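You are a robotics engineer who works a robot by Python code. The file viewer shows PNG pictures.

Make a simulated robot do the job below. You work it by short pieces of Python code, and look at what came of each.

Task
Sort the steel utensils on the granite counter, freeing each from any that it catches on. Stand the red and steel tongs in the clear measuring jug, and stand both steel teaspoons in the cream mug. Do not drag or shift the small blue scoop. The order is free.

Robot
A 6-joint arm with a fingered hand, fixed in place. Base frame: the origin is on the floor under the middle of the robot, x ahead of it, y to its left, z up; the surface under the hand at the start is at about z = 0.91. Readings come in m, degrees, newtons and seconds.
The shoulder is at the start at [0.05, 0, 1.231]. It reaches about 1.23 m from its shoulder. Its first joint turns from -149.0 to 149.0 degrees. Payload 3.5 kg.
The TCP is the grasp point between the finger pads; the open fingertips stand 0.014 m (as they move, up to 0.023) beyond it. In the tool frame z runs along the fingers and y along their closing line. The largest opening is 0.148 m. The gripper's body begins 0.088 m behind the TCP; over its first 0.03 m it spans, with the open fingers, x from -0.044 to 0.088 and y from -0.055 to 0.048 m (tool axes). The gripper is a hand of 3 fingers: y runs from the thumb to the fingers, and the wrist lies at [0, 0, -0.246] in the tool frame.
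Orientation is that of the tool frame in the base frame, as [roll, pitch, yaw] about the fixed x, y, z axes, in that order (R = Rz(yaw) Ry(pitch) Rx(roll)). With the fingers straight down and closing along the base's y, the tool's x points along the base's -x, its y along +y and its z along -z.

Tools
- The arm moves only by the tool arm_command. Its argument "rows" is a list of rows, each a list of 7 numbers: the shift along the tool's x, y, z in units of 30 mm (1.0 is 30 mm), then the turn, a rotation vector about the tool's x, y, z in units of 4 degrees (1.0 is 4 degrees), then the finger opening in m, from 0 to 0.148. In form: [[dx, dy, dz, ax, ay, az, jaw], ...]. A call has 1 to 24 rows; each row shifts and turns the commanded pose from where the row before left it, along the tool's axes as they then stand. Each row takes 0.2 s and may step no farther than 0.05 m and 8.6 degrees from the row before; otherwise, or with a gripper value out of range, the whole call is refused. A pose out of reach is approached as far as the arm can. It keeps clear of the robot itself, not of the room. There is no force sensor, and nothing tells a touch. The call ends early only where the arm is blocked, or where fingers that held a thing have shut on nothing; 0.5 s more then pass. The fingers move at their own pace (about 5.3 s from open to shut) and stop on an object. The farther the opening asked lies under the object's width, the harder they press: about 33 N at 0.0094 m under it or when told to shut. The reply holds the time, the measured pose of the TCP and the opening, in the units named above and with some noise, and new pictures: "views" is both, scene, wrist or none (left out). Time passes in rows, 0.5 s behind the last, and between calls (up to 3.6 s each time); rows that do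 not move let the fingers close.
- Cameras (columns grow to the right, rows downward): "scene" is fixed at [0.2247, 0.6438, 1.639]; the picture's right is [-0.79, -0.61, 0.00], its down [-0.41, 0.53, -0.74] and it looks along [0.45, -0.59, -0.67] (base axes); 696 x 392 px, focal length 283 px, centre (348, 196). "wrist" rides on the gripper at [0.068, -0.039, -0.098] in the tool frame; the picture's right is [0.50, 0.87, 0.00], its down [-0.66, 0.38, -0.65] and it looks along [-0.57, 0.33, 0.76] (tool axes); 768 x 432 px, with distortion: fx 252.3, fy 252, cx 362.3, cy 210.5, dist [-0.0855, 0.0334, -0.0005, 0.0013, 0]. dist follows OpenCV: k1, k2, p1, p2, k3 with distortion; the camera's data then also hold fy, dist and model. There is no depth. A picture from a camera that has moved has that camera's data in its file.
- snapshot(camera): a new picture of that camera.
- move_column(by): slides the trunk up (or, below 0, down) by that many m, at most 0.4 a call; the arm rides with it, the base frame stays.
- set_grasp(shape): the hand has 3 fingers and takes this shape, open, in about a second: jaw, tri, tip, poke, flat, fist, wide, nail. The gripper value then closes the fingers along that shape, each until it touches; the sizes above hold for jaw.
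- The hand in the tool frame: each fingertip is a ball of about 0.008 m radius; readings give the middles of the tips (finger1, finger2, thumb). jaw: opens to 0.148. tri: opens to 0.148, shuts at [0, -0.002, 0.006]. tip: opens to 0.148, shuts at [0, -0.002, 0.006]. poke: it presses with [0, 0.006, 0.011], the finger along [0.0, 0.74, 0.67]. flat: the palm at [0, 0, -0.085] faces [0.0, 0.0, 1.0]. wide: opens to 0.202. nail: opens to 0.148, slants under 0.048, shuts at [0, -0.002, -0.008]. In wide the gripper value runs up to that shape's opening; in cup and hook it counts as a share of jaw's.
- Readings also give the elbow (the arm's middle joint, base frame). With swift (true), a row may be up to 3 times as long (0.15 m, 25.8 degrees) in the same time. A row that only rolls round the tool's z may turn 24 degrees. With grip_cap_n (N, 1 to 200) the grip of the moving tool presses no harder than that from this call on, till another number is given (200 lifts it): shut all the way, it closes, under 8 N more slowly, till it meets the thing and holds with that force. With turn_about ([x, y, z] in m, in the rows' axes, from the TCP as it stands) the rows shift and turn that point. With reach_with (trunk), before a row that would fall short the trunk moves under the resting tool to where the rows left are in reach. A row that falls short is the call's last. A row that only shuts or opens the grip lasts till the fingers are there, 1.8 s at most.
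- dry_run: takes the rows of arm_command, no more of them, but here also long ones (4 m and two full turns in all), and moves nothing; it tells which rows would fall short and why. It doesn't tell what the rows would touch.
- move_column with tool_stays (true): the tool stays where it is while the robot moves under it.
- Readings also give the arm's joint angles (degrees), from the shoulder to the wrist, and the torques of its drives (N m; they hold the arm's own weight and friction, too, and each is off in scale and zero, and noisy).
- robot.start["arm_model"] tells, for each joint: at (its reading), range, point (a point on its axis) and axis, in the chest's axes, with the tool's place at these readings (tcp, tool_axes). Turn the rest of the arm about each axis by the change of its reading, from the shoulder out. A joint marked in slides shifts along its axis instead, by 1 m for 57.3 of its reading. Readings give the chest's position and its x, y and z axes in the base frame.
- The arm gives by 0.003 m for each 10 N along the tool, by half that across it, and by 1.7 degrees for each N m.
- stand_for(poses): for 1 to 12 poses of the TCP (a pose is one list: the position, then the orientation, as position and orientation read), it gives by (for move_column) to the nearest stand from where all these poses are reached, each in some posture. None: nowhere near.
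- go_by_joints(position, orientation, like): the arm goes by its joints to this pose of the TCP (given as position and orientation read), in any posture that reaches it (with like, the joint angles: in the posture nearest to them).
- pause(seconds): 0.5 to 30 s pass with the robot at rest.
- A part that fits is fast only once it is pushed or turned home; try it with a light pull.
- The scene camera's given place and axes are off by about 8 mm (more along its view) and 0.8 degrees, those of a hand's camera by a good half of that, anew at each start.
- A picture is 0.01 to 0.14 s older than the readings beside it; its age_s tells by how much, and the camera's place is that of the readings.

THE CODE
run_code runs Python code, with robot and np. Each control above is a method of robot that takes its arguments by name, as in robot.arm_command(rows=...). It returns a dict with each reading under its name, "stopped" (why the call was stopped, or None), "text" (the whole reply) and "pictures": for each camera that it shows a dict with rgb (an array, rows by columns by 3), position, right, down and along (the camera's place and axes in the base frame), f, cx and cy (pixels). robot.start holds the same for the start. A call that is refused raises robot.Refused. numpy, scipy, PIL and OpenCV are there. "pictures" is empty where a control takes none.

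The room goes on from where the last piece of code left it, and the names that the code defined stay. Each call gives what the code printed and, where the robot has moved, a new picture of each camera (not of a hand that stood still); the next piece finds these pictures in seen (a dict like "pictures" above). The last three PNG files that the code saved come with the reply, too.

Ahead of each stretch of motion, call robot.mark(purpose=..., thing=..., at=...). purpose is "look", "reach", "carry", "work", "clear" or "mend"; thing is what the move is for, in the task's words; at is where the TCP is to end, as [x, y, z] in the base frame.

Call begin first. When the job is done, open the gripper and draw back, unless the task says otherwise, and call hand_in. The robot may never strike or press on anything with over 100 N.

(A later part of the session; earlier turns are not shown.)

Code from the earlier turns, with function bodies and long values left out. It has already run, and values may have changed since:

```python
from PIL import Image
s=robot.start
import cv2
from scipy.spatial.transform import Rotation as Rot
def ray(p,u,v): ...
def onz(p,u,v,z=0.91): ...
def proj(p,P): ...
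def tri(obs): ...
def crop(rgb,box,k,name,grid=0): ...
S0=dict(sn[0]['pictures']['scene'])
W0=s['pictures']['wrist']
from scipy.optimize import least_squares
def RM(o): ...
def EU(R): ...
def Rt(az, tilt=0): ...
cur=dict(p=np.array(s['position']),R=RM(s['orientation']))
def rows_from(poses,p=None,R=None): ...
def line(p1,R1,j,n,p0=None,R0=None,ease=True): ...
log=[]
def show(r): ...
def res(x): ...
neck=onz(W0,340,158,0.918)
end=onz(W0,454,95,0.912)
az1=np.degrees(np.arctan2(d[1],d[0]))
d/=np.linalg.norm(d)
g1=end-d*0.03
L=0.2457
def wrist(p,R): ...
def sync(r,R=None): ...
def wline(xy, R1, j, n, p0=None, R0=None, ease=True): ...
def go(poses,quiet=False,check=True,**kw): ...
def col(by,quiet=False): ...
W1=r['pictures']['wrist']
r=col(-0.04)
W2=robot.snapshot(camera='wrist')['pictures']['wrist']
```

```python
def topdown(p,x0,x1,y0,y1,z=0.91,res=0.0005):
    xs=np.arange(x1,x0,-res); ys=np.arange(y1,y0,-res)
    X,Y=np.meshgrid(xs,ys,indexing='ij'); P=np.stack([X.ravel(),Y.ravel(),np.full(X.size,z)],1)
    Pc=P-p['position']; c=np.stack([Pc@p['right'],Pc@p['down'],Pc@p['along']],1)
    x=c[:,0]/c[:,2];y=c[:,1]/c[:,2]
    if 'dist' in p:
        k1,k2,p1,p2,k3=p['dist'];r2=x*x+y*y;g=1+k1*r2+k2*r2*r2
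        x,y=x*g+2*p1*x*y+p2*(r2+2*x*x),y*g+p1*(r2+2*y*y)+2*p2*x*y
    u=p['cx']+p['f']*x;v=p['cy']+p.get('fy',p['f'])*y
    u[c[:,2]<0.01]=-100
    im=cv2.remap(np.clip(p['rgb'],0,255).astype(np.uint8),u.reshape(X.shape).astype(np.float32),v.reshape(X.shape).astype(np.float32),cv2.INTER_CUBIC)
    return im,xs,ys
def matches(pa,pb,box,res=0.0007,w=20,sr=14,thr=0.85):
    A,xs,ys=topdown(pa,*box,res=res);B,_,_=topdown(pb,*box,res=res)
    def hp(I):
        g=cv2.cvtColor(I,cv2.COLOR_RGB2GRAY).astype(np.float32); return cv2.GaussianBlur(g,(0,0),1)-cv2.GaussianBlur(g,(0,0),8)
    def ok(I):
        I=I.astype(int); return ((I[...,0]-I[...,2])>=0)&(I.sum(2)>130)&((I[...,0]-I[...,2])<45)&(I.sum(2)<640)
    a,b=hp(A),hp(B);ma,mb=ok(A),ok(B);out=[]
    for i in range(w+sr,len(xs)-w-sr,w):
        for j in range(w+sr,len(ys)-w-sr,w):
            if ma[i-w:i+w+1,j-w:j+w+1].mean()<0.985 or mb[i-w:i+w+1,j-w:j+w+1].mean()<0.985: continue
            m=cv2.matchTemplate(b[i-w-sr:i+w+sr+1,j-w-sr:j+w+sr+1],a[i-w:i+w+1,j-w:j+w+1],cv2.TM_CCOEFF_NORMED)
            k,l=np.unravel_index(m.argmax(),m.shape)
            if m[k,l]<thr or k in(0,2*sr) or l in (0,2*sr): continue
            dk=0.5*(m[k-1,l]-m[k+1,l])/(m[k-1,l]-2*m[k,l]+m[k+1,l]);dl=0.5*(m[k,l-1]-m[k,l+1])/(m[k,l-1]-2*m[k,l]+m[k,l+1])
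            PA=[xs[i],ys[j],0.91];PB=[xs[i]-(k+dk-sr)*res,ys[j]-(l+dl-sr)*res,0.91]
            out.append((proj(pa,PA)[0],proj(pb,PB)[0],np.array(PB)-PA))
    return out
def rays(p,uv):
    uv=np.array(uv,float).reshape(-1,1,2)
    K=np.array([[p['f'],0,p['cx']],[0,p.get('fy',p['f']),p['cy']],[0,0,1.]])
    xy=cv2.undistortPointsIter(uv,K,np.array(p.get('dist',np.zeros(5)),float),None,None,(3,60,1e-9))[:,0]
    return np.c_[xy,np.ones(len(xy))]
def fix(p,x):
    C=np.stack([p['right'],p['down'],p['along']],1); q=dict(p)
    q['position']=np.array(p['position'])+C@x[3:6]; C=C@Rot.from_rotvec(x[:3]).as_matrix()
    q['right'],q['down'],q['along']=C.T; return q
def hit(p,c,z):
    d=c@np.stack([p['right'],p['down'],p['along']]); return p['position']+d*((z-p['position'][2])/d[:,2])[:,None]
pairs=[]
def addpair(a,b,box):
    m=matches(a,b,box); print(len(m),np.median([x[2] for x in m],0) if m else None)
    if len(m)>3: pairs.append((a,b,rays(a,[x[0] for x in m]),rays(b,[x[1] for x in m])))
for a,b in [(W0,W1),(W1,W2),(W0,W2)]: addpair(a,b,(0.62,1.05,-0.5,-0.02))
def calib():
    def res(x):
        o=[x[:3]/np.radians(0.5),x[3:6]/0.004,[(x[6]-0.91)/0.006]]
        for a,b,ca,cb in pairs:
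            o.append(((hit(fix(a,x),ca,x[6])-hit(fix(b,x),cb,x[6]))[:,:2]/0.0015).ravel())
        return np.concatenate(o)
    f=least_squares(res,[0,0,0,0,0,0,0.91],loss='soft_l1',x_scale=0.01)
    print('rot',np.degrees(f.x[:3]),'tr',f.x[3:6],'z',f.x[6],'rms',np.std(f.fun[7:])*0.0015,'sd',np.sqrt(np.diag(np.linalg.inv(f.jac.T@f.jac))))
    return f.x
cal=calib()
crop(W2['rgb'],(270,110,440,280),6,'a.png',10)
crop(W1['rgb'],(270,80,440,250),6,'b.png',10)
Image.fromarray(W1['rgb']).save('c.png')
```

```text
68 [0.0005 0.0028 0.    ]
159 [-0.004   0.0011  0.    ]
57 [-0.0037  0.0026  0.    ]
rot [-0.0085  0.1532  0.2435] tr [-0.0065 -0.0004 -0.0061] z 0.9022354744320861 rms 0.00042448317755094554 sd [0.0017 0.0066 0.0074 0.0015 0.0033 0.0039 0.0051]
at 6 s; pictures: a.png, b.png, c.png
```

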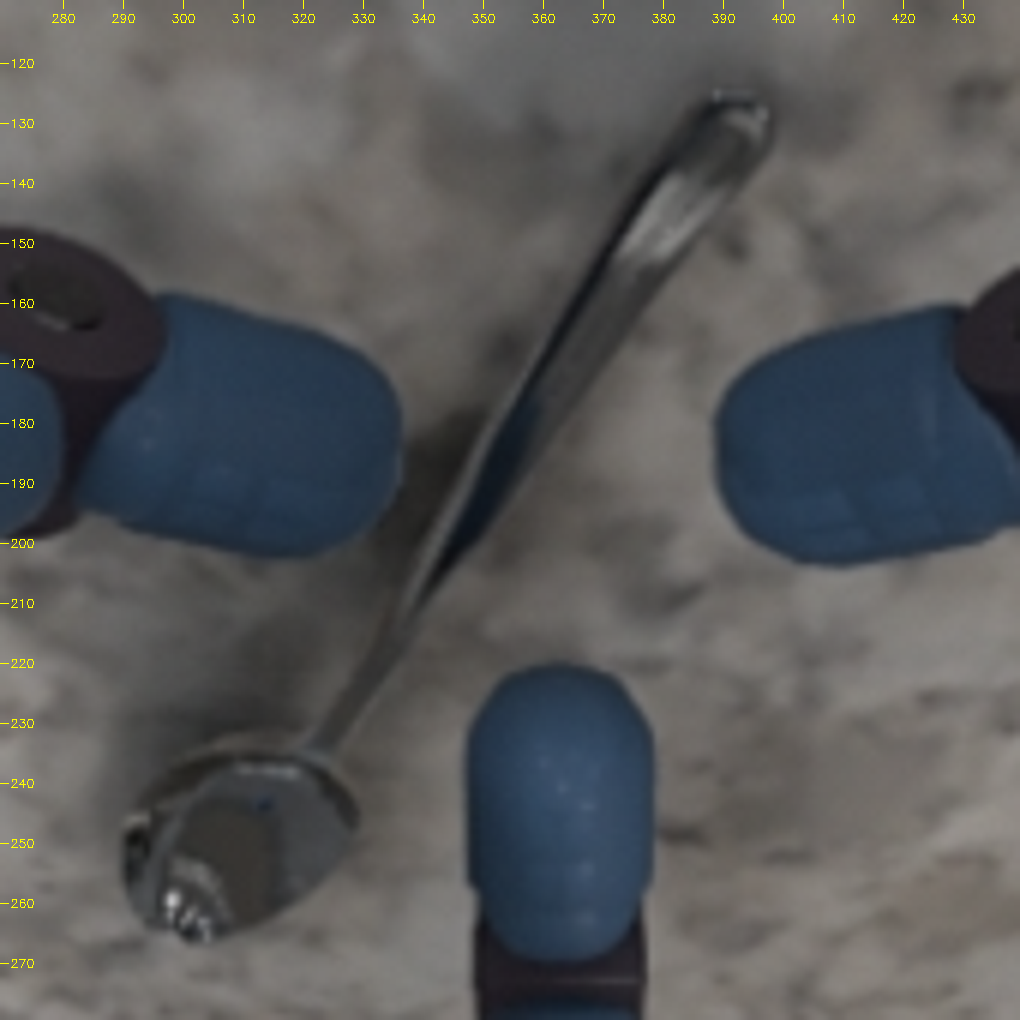

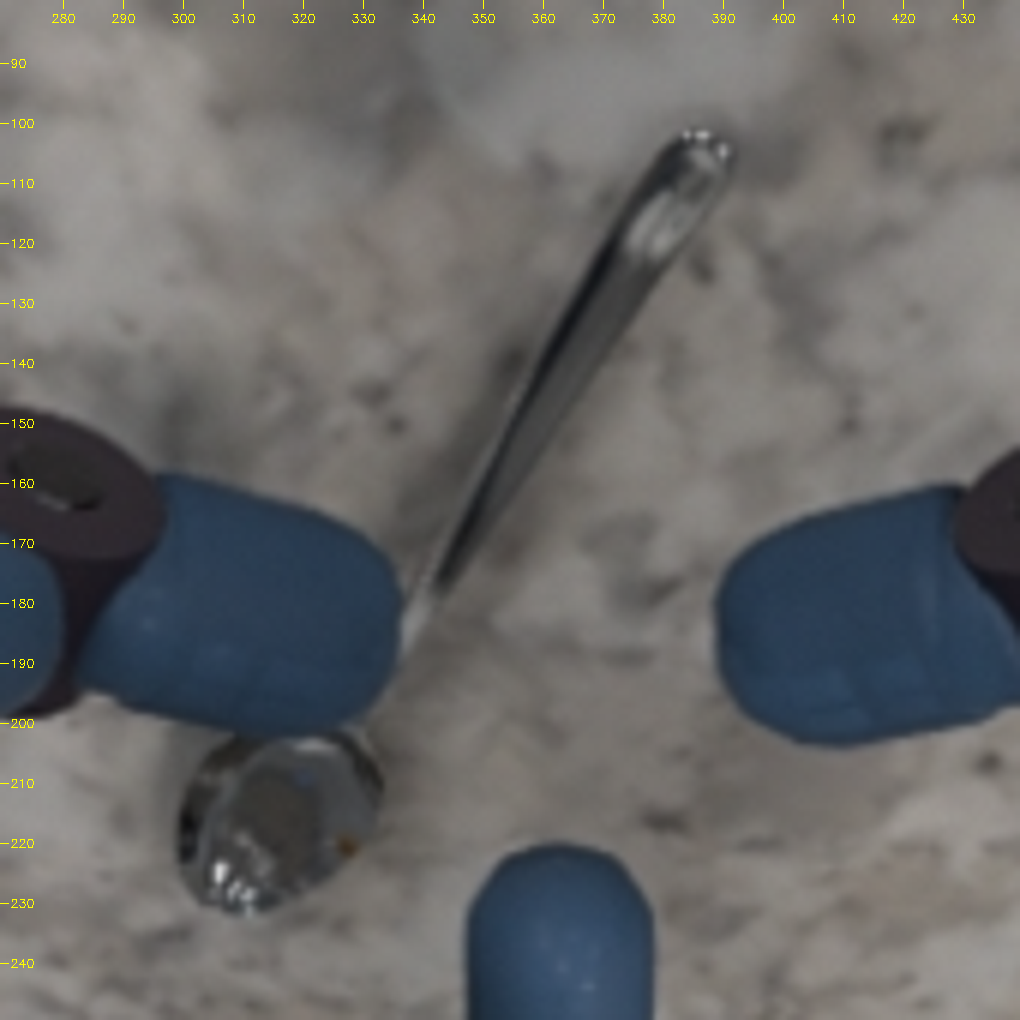

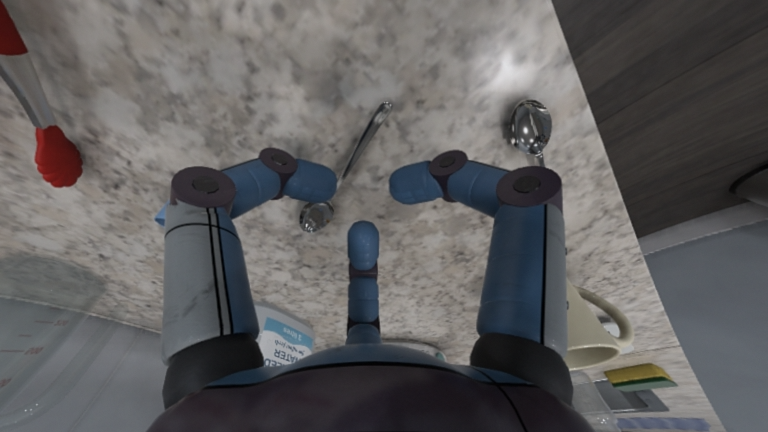

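```python
def tipsw(r): return np.array([np.array(r['position'])+RM(r['orientation'])@np.array(t) for t in r['fingertips']])
print(proj(W2,tipsw(r)), proj(fix(W2,cal),tipsw(r)))
print(proj(W1,tipsw(log[-2])))
for W,rr in [(W0,s),(W1,log[-2]),(W2,r)]:
    R=RM(rr['orientation']); print(W['position'],R.T@(W['position']-rr['position']),R.T@W['right'],R.T@W['along'])
for c in [np.zeros(7),cal]:
    a,b,cc=fix(W0,c),fix(W1,c),fix(W2,c)
    print('end',tri([(a,453.5,95),(b,388.5,102),(cc,394.5,126)]))
    print('neck',tri([(a,336,159.5),(b,325,201),(cc,321.5,235)]))
    print('tip',tri([(a,289,180.5),(b,307,231),(cc,299.5,265.5)]))
```

```text
[[408.3699 196.4273]
 [364.1074 247.6973]
 [316.654  192.6743]] [[419.1046 197.7936]
 [375.1791 246.7575]
 [331.9688 194.5348]]
[[407.8368 195.8053]
 [363.6338 247.2407]
 [315.9562 192.1415]]
[ 0.7724 -0.2964  1.0824] [ 0.0703 -0.0401 -0.0968] [ 0.4987  0.8668 -0.002 ] [-0.5662  0.3275  0.7563]
[ 0.7303 -0.2352  1.0832] [ 0.0695 -0.0396 -0.0978] [0.4975 0.8675 0.0003] [-0.5692  0.3261  0.7547]
[ 0.7297 -0.2353  1.042 ] [ 0.0695 -0.04   -0.0979] [0.4981 0.8672 0.001 ] [-0.5686  0.3256  0.7555]
end (array([ 0.785 , -0.2181,  0.9066]), [0.0008, 0.0005, 0.0003])
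neck (array([ 0.8634, -0.2667,  0.9159]), [0.0003, 0.0015, 0.0012])
tip (array([ 0.9025, -0.2898,  0.913 ]), [0.0016, 0.0011, 0.0007])
end (array([ 0.7838, -0.2228,  0.9038]), [0.0004, 0.0004, 0.0001])
neck (array([ 0.8644, -0.2736,  0.915 ]), [0.0009, 0.0012, 0.0008])
tip (array([ 0.904 , -0.2974,  0.9127]), [0.0007, 0.0003, 0.0004])
at 6 s; pictures: none, as the robot has not moved
```

```python
def overlay(p,P,rad=None,box=None,k=3,name='a.png',extra=None):
    box=box or (0,0,p['rgb'].shape[1],p['rgb'].shape[0])
    im=Image.fromarray(np.clip(p['rgb'],0,255).astype(np.uint8)).crop(box); a=np.array(im.resize((im.width*k,im.height*k),Image.BICUBIC))
    for X in np.atleast_2d(P):
        pts=[X]
        if rad:
            d=X-p['position'];d/=np.linalg.norm(d);e=np.cross(d,[0.1,0.2,1]);e/=np.linalg.norm(e);g=np.cross(d,e)
            pts+=[X+rad*(np.cos(t)*e+np.sin(t)*g) for t in np.linspace(0,6.28,30)]
        for u,v in proj(p,np.array(pts)):
            if abs(u)<5000 and abs(v)<5000: cv2.circle(a,(int((u-box[0]+.5)*k),int((v-box[1]+.5)*k)),1,(255,255,0),-1)
    Image.fromarray(a).save(name)
overlay(W0,tipsw(s),0.008,(130,60,600,330),3,'a.png')
overlay(W2,tipsw(r),0.008,(130,60,600,330),3,'b.png')
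def calib(zprior=(0.91,0.006),extra=None):
    ps=[]
    for a,b,_,_ in pairs:
        for q in(a,b):
            if not any(q is w for w in ps): ps.append(q)
    idx=lambda q:[i for i,w in enumerate(ps) if w is q][0]
    def res(x):
        o=[x[:3]/np.radians(0.5),x[3:6]/[0.001,0.004,0.004],[(x[6]-zprior[0])/zprior[1]]]
        e=x[7:].reshape(-1,6); o+=[(e[:,:3]/np.radians(0.12)).ravel(),(e[:,3:]/0.0007).ravel()]
        F=[fix(q,x[:6]+e[i]) for i,q in enumerate(ps)]
        for a,b,ca,cb in pairs:
            o.append(((hit(F[idx(a)],ca,x[6])-hit(F[idx(b)],cb,x[6]))[:,:2]/0.0006).ravel())
        return np.concatenate(o)
    f=least_squares(res,np.r_[np.zeros(6),0.91,np.zeros(6*len(ps))],loss='soft_l1',f_scale=2,x_scale=0.01)
    print('rot',np.degrees(f.x[:3]),'tr',f.x[3:6],'z',f.x[6],'rms',np.std(f.fun[7+6*len(ps):])*0.0006,'sd',np.sqrt(np.diag(np.linalg.inv(f.jac.T@f.jac)))[:7])
    print(f.x[7:].reshape(-1,6))
    return f.x[:7]
cal=calib()
```

```text
rot [-0.3286  0.1817  0.5082] tr [-0.0004  0.0015  0.0003] z 0.9084680983690689 rms 0.0002046836360834742 sd [0.0026 0.0056 0.0066 0.0009 0.0027 0.0033 0.0039]
[[-0.0006 -0.0001  0.0008 -0.      0.0003  0.0002]
 [ 0.0004  0.0001  0.0002 -0.     -0.001   0.0004]
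 [-0.0001  0.0002 -0.0006 -0.0001  0.0006 -0.0006]]
at 6 s; pictures: a.png, b.png
```

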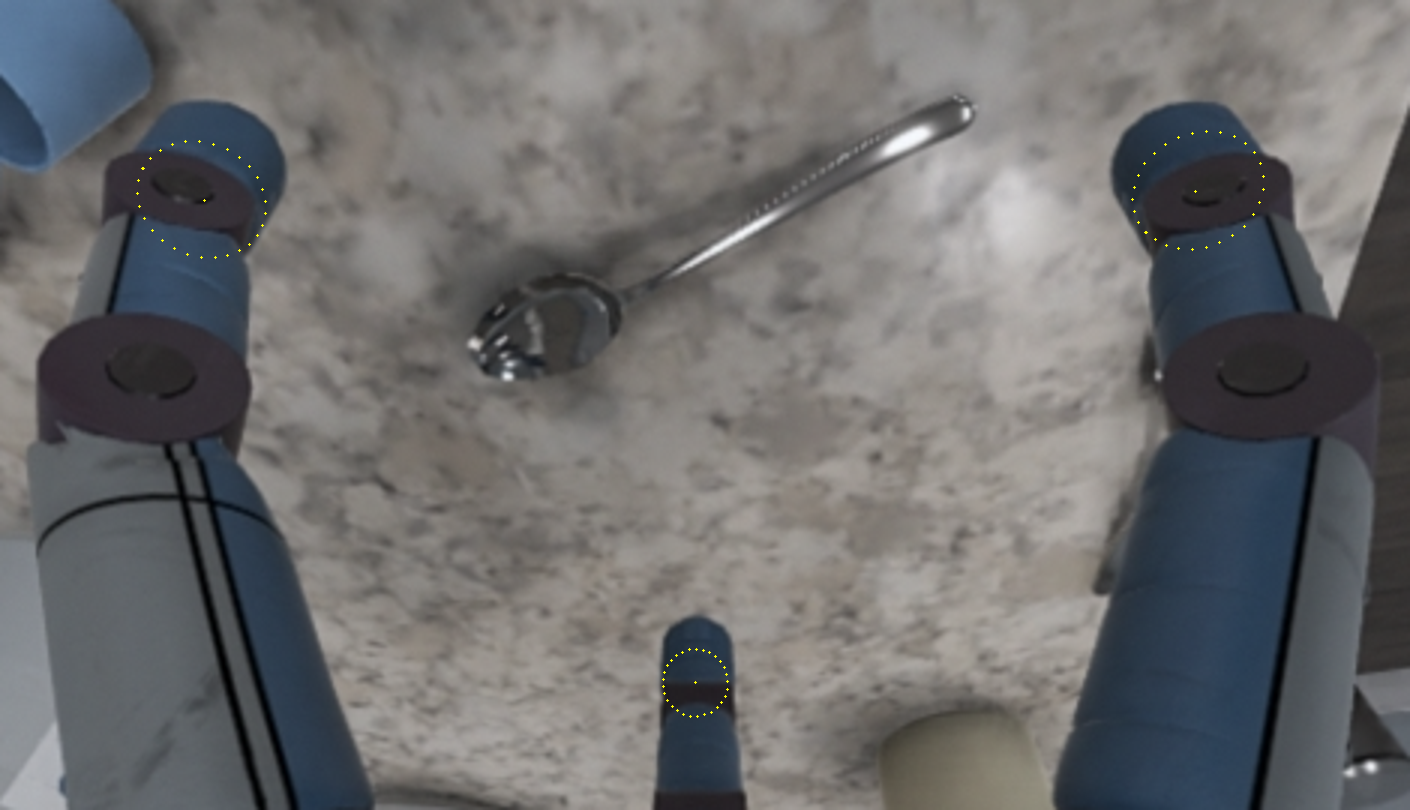

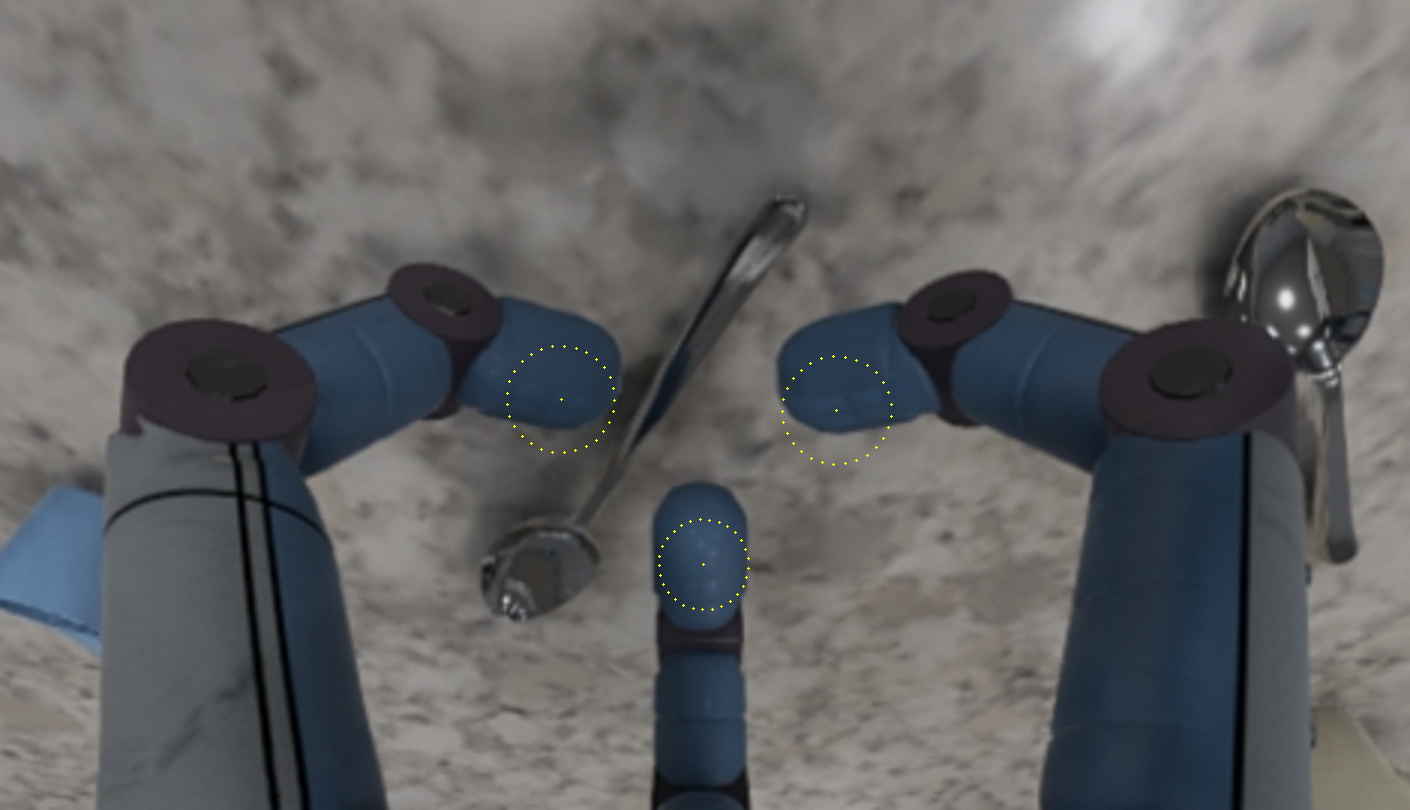

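```python
tipobs=[(W0,tipsw(s),np.array([(524,115),(362.5,278),(202,115)])),(W2,tipsw(r),np.array([(408,184.5),(363,237.5),(317,183.5)])),(W1,tipsw(log[-2]),np.array([(408,184.5),(363,237.5),(317,183.5)]))]
def calib(zprior=(0.91,0.006)):
    ps=[]
    for a,b,_,_ in pairs:
        for q in(a,b):
            if not any(q is w for w in ps): ps.append(q)
    idx=lambda q:[i for i,w in enumerate(ps) if w is q][0]
    def res(x):
        o=[x[:3]/np.radians(0.5),x[3:6]/[0.003,0.004,0.004],[(x[6]-zprior[0])/zprior[1]]]
        e=x[7:].reshape(-1,6); o+=[(e[:,:3]/np.radians(0.12)).ravel(),(e[:,3:]/0.0007).ravel()]
        F=[fix(q,x[:6]+e[i]) for i,q in enumerate(ps)]
        for W,P,uv in tipobs: o.append(((proj(fix(W,x),P)-uv)/2).ravel())
        for a,b,ca,cb in pairs:
            o.append(((hit(F[idx(a)],ca,x[6])-hit(F[idx(b)],cb,x[6]))[:,:2]/0.0006).ravel())
        return np.concatenate(o)
    f=least_squares(res,np.r_[np.zeros(6),0.91,np.zeros(6*len(ps))],loss='soft_l1',f_scale=2,x_scale=0.01)
    print('rot',np.degrees(f.x[:3]),'tr',f.x[3:6],'z',f.x[6],'rms',np.std(f.fun[25+6*len(ps):])*0.0006,'sd',np.sqrt(np.diag(np.linalg.inv(f.jac.T@f.jac)))[:7])
    return f.x[:7]
cal=calib()
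a,b,cc=fix(W0,cal),fix(W1,cal),fix(W2,cal)
E=tri([(a,453.5,95),(b,388.5,102),(cc,394.5,126)]);N=tri([(a,336,159.5),(b,325,201),(cc,321.5,235)]);T=tri([(a,289,180.5),(b,307,231),(cc,299.5,265.5)])
print(E,N,T)
R=RM(r['orientation'])
for X in (E,N,T): print(R.T@(X[0]-r['position']))
# handle profile: rays cut with the spoon's vertical plane
dd=(E[0]-T[0]);dd[2]=0;dd/=np.linalg.norm(dd);nn=np.cross([0,0,1],dd)
for W,pts in [(a,[(440,102),(420,112.5),(400,124),(380,135.5),(360,147.5),(345,155)]),(cc,[(384,143),(373,159),(361,177),(348,196),(337,214),(327,229)])]:
    for u,v in pts:
        o,d=ray(W,u,v);X=o+d*((E[0]-o)@nn)/(d@nn);print(round((E[0]-X)@dd,4),round(X[2],4))
```

```text
rot [-0.3404  0.448   0.1895] tr [-0.0012  0.0043 -0.0025] z 0.9120660474428016 rms 0.00020519601474987517 sd [0.0025 0.0045 0.0046 0.0007 0.0005 0.0008 0.0019]
(array([ 0.7865, -0.2181,  0.9147]), [0.0004, 0.0007, 0.0003]) (array([ 0.864 , -0.2657,  0.9235]), [0.0004, 0.0016, 0.0012]) (array([ 0.9024, -0.2884,  0.9208]), [0.0014, 0.0014, 0.0004])
[0.029  0.0034 0.0294]
[-0.0619  0.001   0.0206]
[-0.1065  0.0007  0.0233]
0.0092 0.9143
0.0238 0.9153
0.039 0.9176
0.0546 0.92
0.0706 0.923
0.0831 0.9229
0.0104 0.9165
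0.0219 0.9171
0.0354 0.9185
0.0516 0.9194
0.0664 0.9225
0.0813 0.9239
at 6 s; pictures: none, as the robot has not moved
```

```python
az1=np.degrees(np.arctan2(dd[1],dd[0])); R1=Rt(az1)
g=E[0]-dd*0.032+R1[:,1]*0.0048; print(az1,g)
robot.mark(purpose='reach',thing='first steel teaspoon',at=[g[0],g[1],0.912])
r=go(wline(g,R1,0.03,2),quiet=True)
r=col(0.9115-cur['p'][2])
W3=robot.snapshot(camera='wrist')['pictures']['wrist']; r3=r
crop(W3['rgb'],(230,110,500,310),5,'a.png',10)
```

```text
148.7721887586296 [ 0.8163 -0.2306  0.9147]
t 7.8
stopped None
position [0.8177, -0.2308, 0.9115]
orientation [180.0, 0.1, 148.9]
finger_gap 0.0311
fingertips [[0.0202, 0.0119, -0.0092], [-0.0197, 0.0123, -0.0091], [0.0004, -0.024, -0.0074]]
joint angles [16.8, 0.0, 8.8, 11.9, -0.1, -89.9, -75.7]
joint torques [0.05, 0.04, -0.21, -0.06, -0.02, -0.03, 0.0]
chest position [0.0009, -0.0002, 1.1572]
cmd [ 0.8163 -0.2306  0.9115]
at 8 s; pictures: scene, wrist, a.png
```

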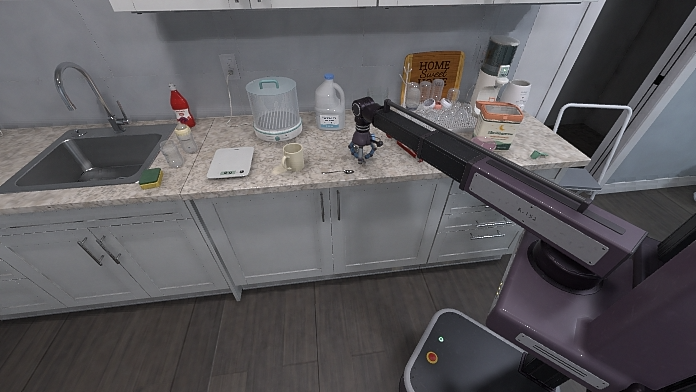

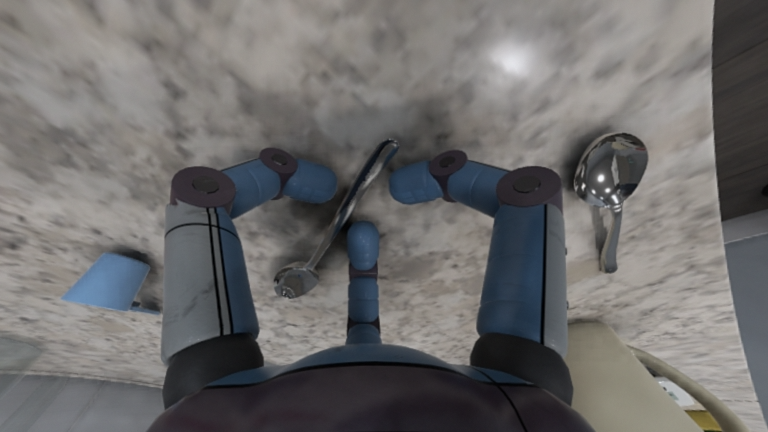

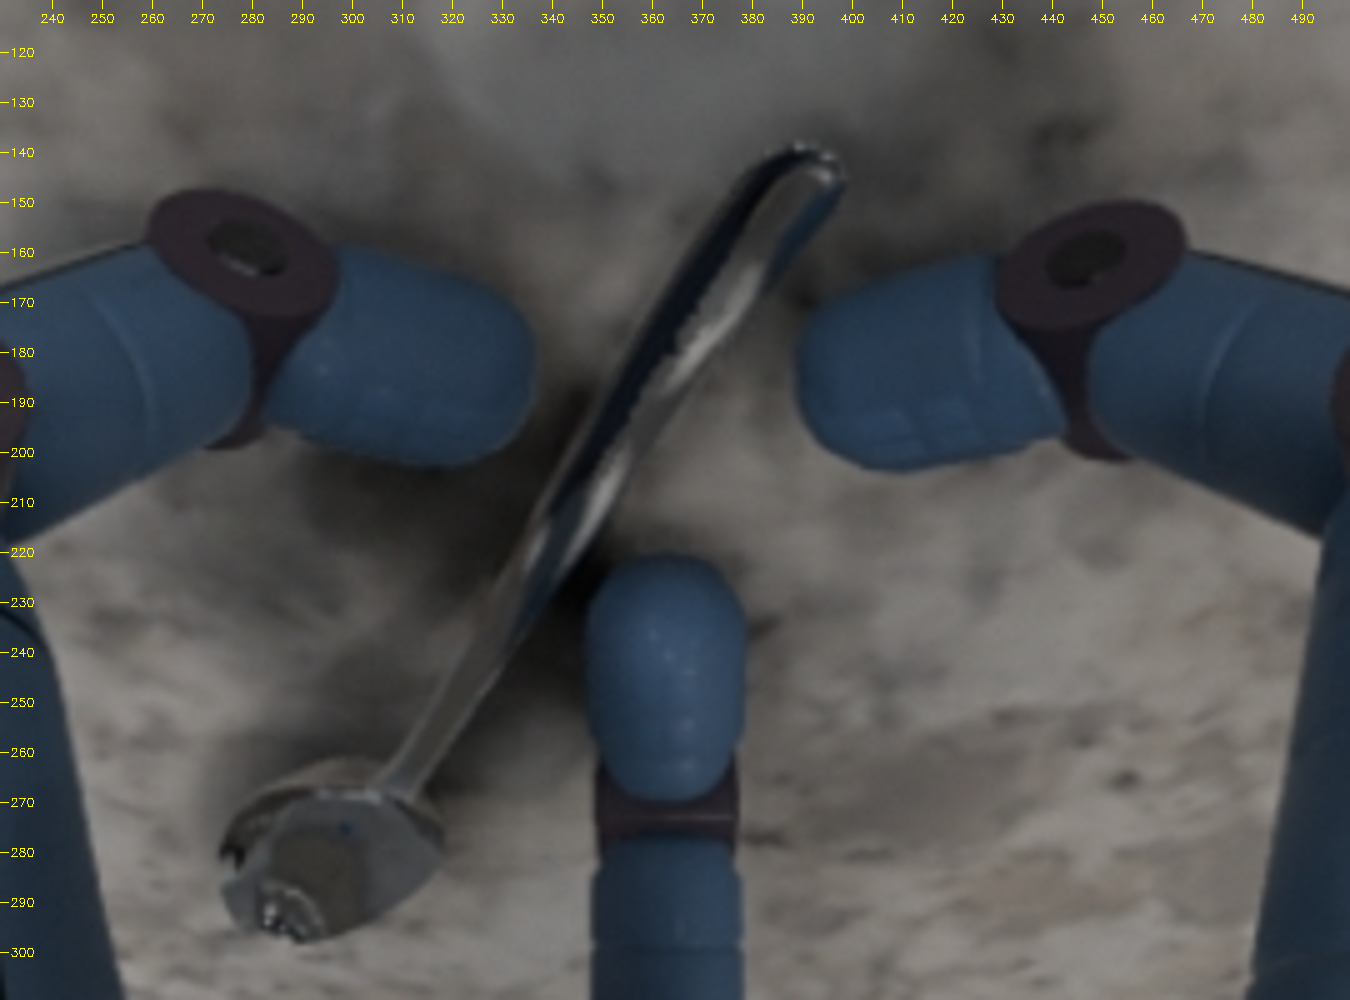

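```python
for a in (W0,W1,W2): addpair(a,W3,(0.62,1.05,-0.5,-0.02))
cal=calib()
a,b,cc,d3=[fix(W,cal) for W in (W0,W1,W2,W3)]
E=tri([(a,453.5,95),(b,388.5,102),(cc,394.5,126),(d3,394,139.5)]);N=tri([(a,336,159.5),(b,325,201),(cc,321.5,235),(d3,307,268)]);T=tri([(a,289,180.5),(b,307,231),(cc,299.5,265.5),(d3,284,296.5)])
print(E,N,T)
```

```text
37 [-0.0053  0.003   0.    ]
63 [-0.0062  0.0023  0.    ]
83 [-0.0014  0.0006  0.    ]
rot [-0.3689  0.4869  0.2152] tr [-0.0013  0.0042 -0.0026] z 0.9111423949770873 rms 0.00019830524738894076 sd [0.0021 0.0043 0.0045 0.0006 0.0004 0.0008 0.0014]
(array([ 0.7866, -0.2179,  0.9145]), [0.0005, 0.0006, 0.0004, 0.0005]) (array([ 0.8642, -0.2656,  0.9232]), [0.0004, 0.0017, 0.0011, 0.0002]) (array([ 0.9022, -0.2885,  0.9208]), [0.0013, 0.0015, 0.0005, 0.0005])
at 8 s; pictures: none, as the robot has not moved
```

```python
r=col(-0.0025)
def grip(j,n=1,**kw): return go([(cur['p'].copy(),cur['R'],j)]*n,check=False,**kw)
r=grip(0,1,grip_cap_n=5)
W4=robot.snapshot(camera='wrist')['pictures']['wrist']
crop(W4['rgb'],(230,110,500,310),5,'a.png',10)
```

```text
t 8.4
stopped None
position [0.8173, -0.2306, 0.9094]
orientation [-179.9, 0.1, 148.9]
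finger_gap 0.031
fingertips [[0.0202, 0.0119, -0.0092], [-0.0197, 0.0123, -0.0091], [0.0004, -0.024, -0.0074]]
joint angles [16.8, 0.0, 8.8, 11.9, -0.1, -89.9, -75.7]
joint torques [-0.11, 0.04, 0.13, -0.13, 0.03, -0.05, 0.01]
chest position [-0.0004, -0.0, 1.1555]
cmd [ 0.8163 -0.2306  0.909 ]
t 10.3
stopped None
position [0.8172, -0.2303, 0.9095]
orientation [180.0, 0.1, 148.9]
finger_gap 0.009
fingertips [[0.0049, 0.0045, -0.0094], [-0.0077, 0.0049, -0.0097], [-0.0003, -0.0137, -0.0085]]
joint angles [16.8, 0.0, 8.8, 11.9, -0.1, -89.9, -75.7]
joint torques [0.38, 0.04, 0.44, 0.42, -0.11, 0.16, -0.01]
chest position [-0.0005, 0.0001, 1.1555]
cmd [ 0.8163 -0.2306  0.909 ] [180.       0.     148.7722]
at 10 s; pictures: scene, wrist, a.png
```

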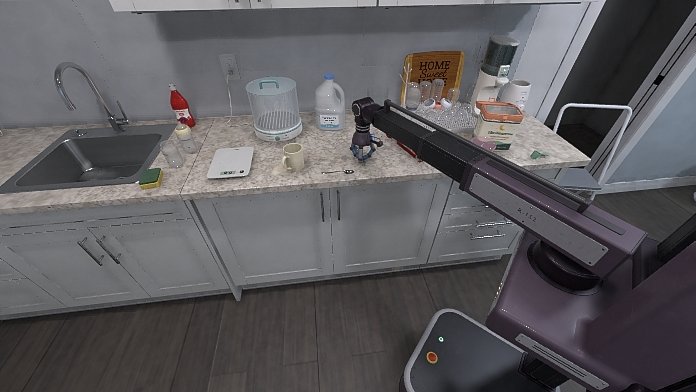

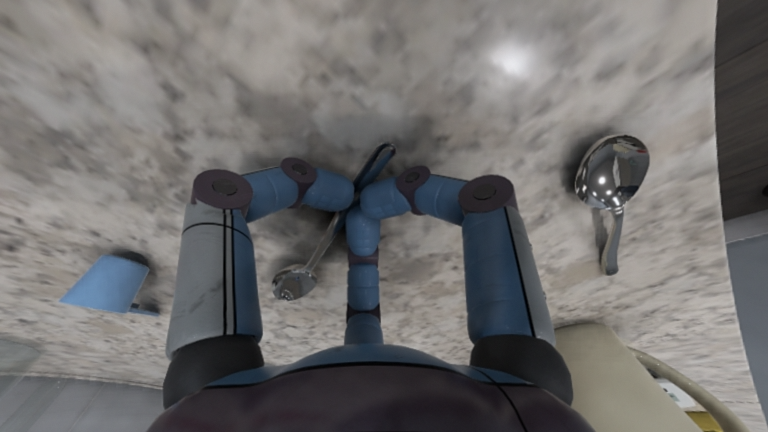

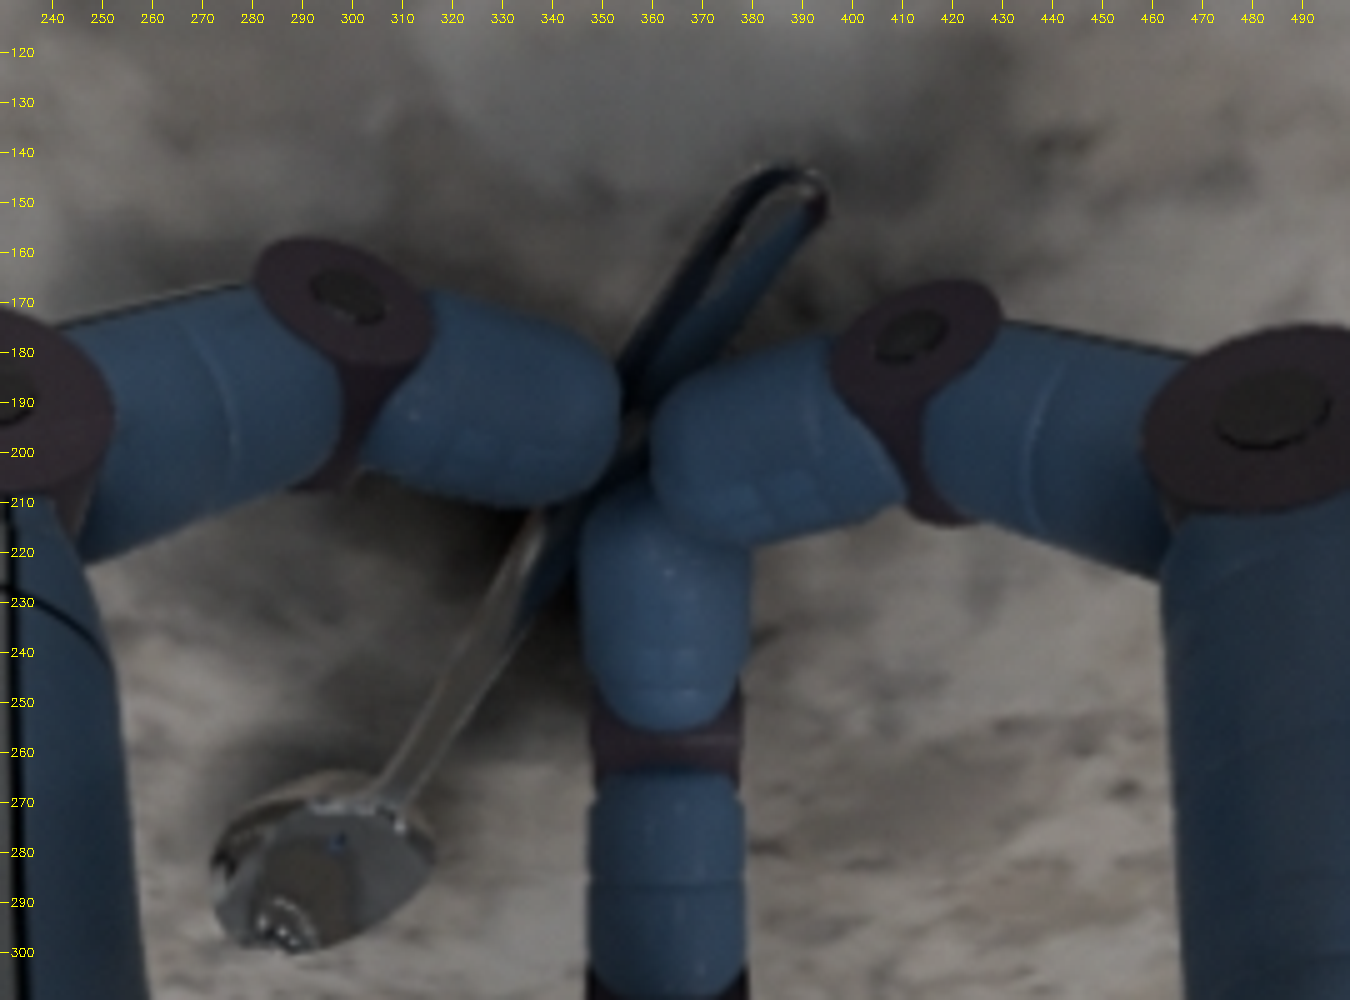

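```python
robot.mark(purpose='carry',thing='first steel teaspoon',at=[1.02,-0.017,1.04])
r=col(0.016)
W5=robot.snapshot(camera='wrist')['pictures']['wrist']
crop(W5['rgb'],(230,110,500,310),5,'a.png',10)
```

```text
t 11.1
stopped None
position [0.8176, -0.2313, 0.9256]
orientation [180.0, 0.1, 148.9]
finger_gap 0.0077
fingertips [[0.0046, 0.0052, -0.0086], [-0.0077, 0.0049, -0.0097], [-0.0003, -0.0137, -0.0085]]
joint angles [16.8, 0.0, 8.8, 11.9, 0.0, -89.9, -75.7]
joint torques [0.38, 0.04, 0.18, 0.27, -0.01, -0.06, -0.02]
chest position [-0.0005, -0.0003, 1.1713]
cmd [ 0.8163 -0.2306  0.925 ]
at 11 s; pictures: scene, wrist, a.png
```

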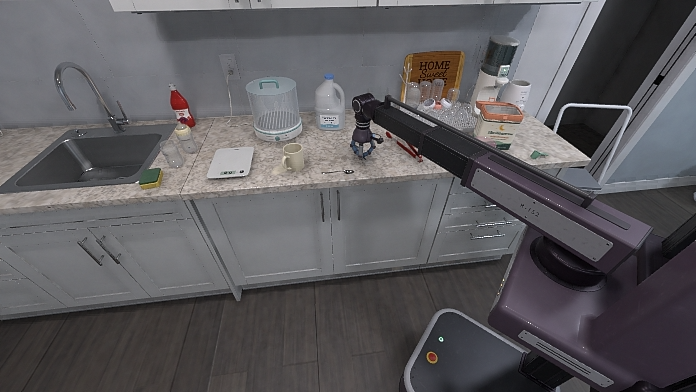

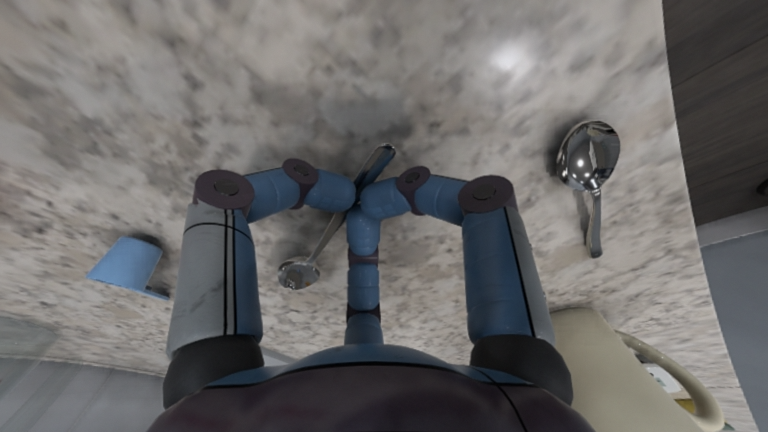

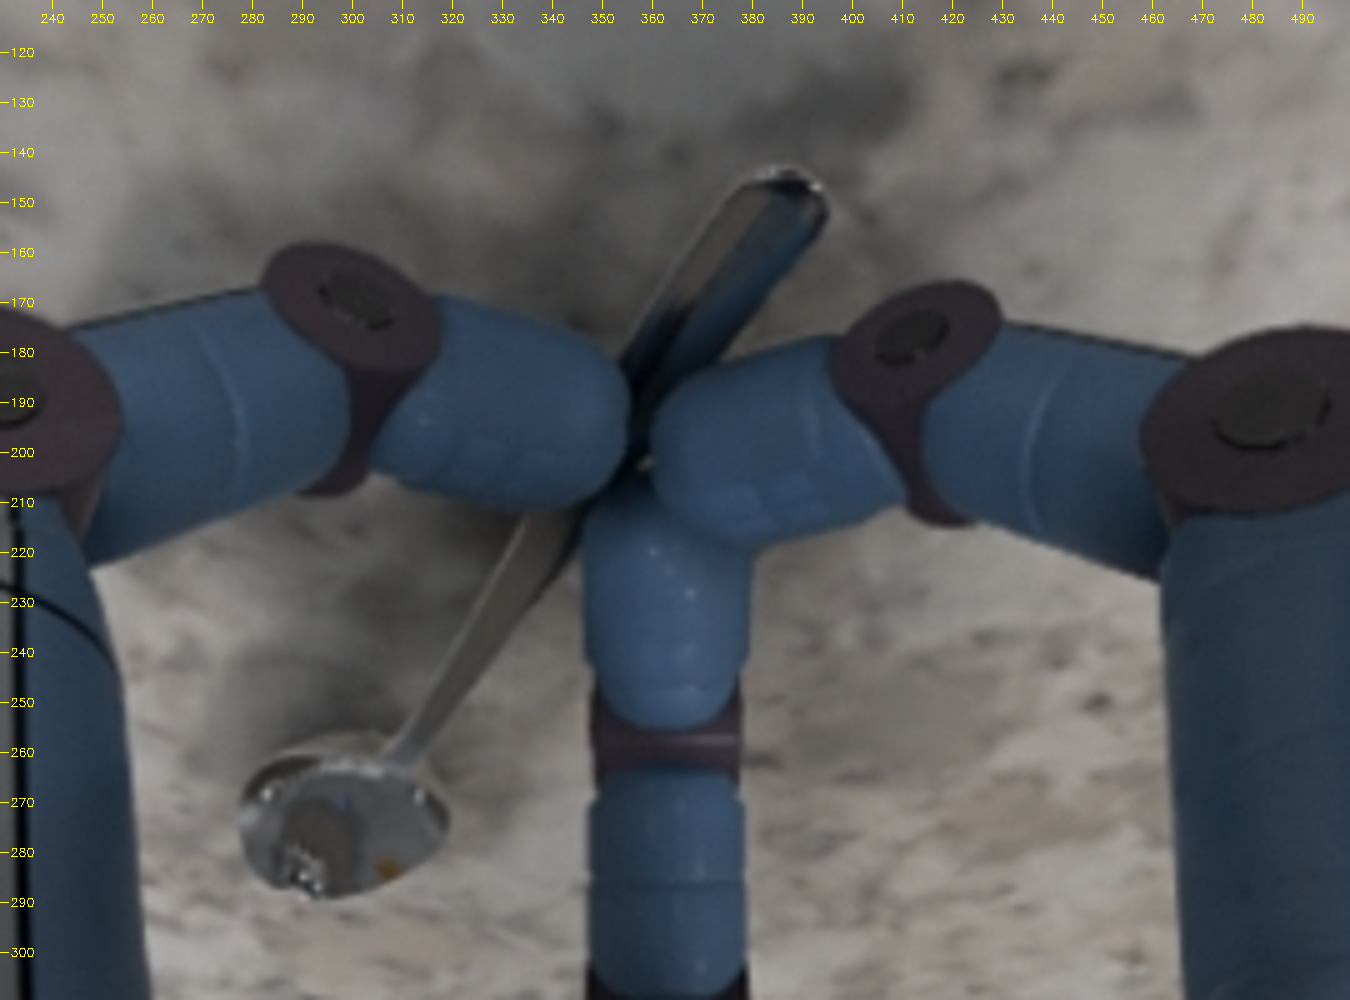

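```python
def circ(c,r,z,n=60): return np.array([[c[0]+r*np.cos(t),c[1]+r*np.sin(t),z] for t in np.linspace(0,2*np.pi,n)])
M=np.vstack([circ((1.0228,-0.0173),0.0395,0.91),circ((1.0228,-0.0173),0.0395,0.999)])
ims=[]
for W in (W0,W1,W2,W5):
    overlay(fix(W,cal),M,None,(400,260,740,432),3,'t.png'); ims.append(np.array(Image.open('t.png')))
Image.fromarray(np.vstack([np.hstack(ims[:2]),np.hstack(ims[2:])])).save('a.png')
overlay(S0,M,None,(270,130,320,180),16,'b.png')
import os; os.remove('t.png')
r5=r
def toolray(W,rr,u,v):
    o,d=ray(fix(W,cal),u,v);R=RM(rr['orientation']);return R.T@(o-rr['position']),R.T@d
for u,v in [(301,170),(226,187),(212,385)]:
    o,d=toolray(W5,r5,u,v);print('thumb joint',o+d*(0.009-o[0])/d[0])
for u,v in [(390,145),(309,262),(289,287)]:
    o,d=toolray(W5,r5,u,v);print('spoon',o+d*(-0.0045-o[1])/d[1])
crop(robot.snapshot(camera='wrist')['pictures']['wrist']['rgb'],(230,110,500,310),3,'c.png',10)
```

```text
thumb joint [ 0.009 -0.034 -0.016]
thumb joint [ 0.009  -0.0537 -0.0411]
thumb joint [ 0.009  -0.0375 -0.0903]
spoon [ 0.0309 -0.0045 -0.0028]
spoon [-0.0589 -0.0045 -0.0053]
spoon [-0.0997 -0.0045 -0.0014]
at 11 s; pictures: b.png, c.png
```

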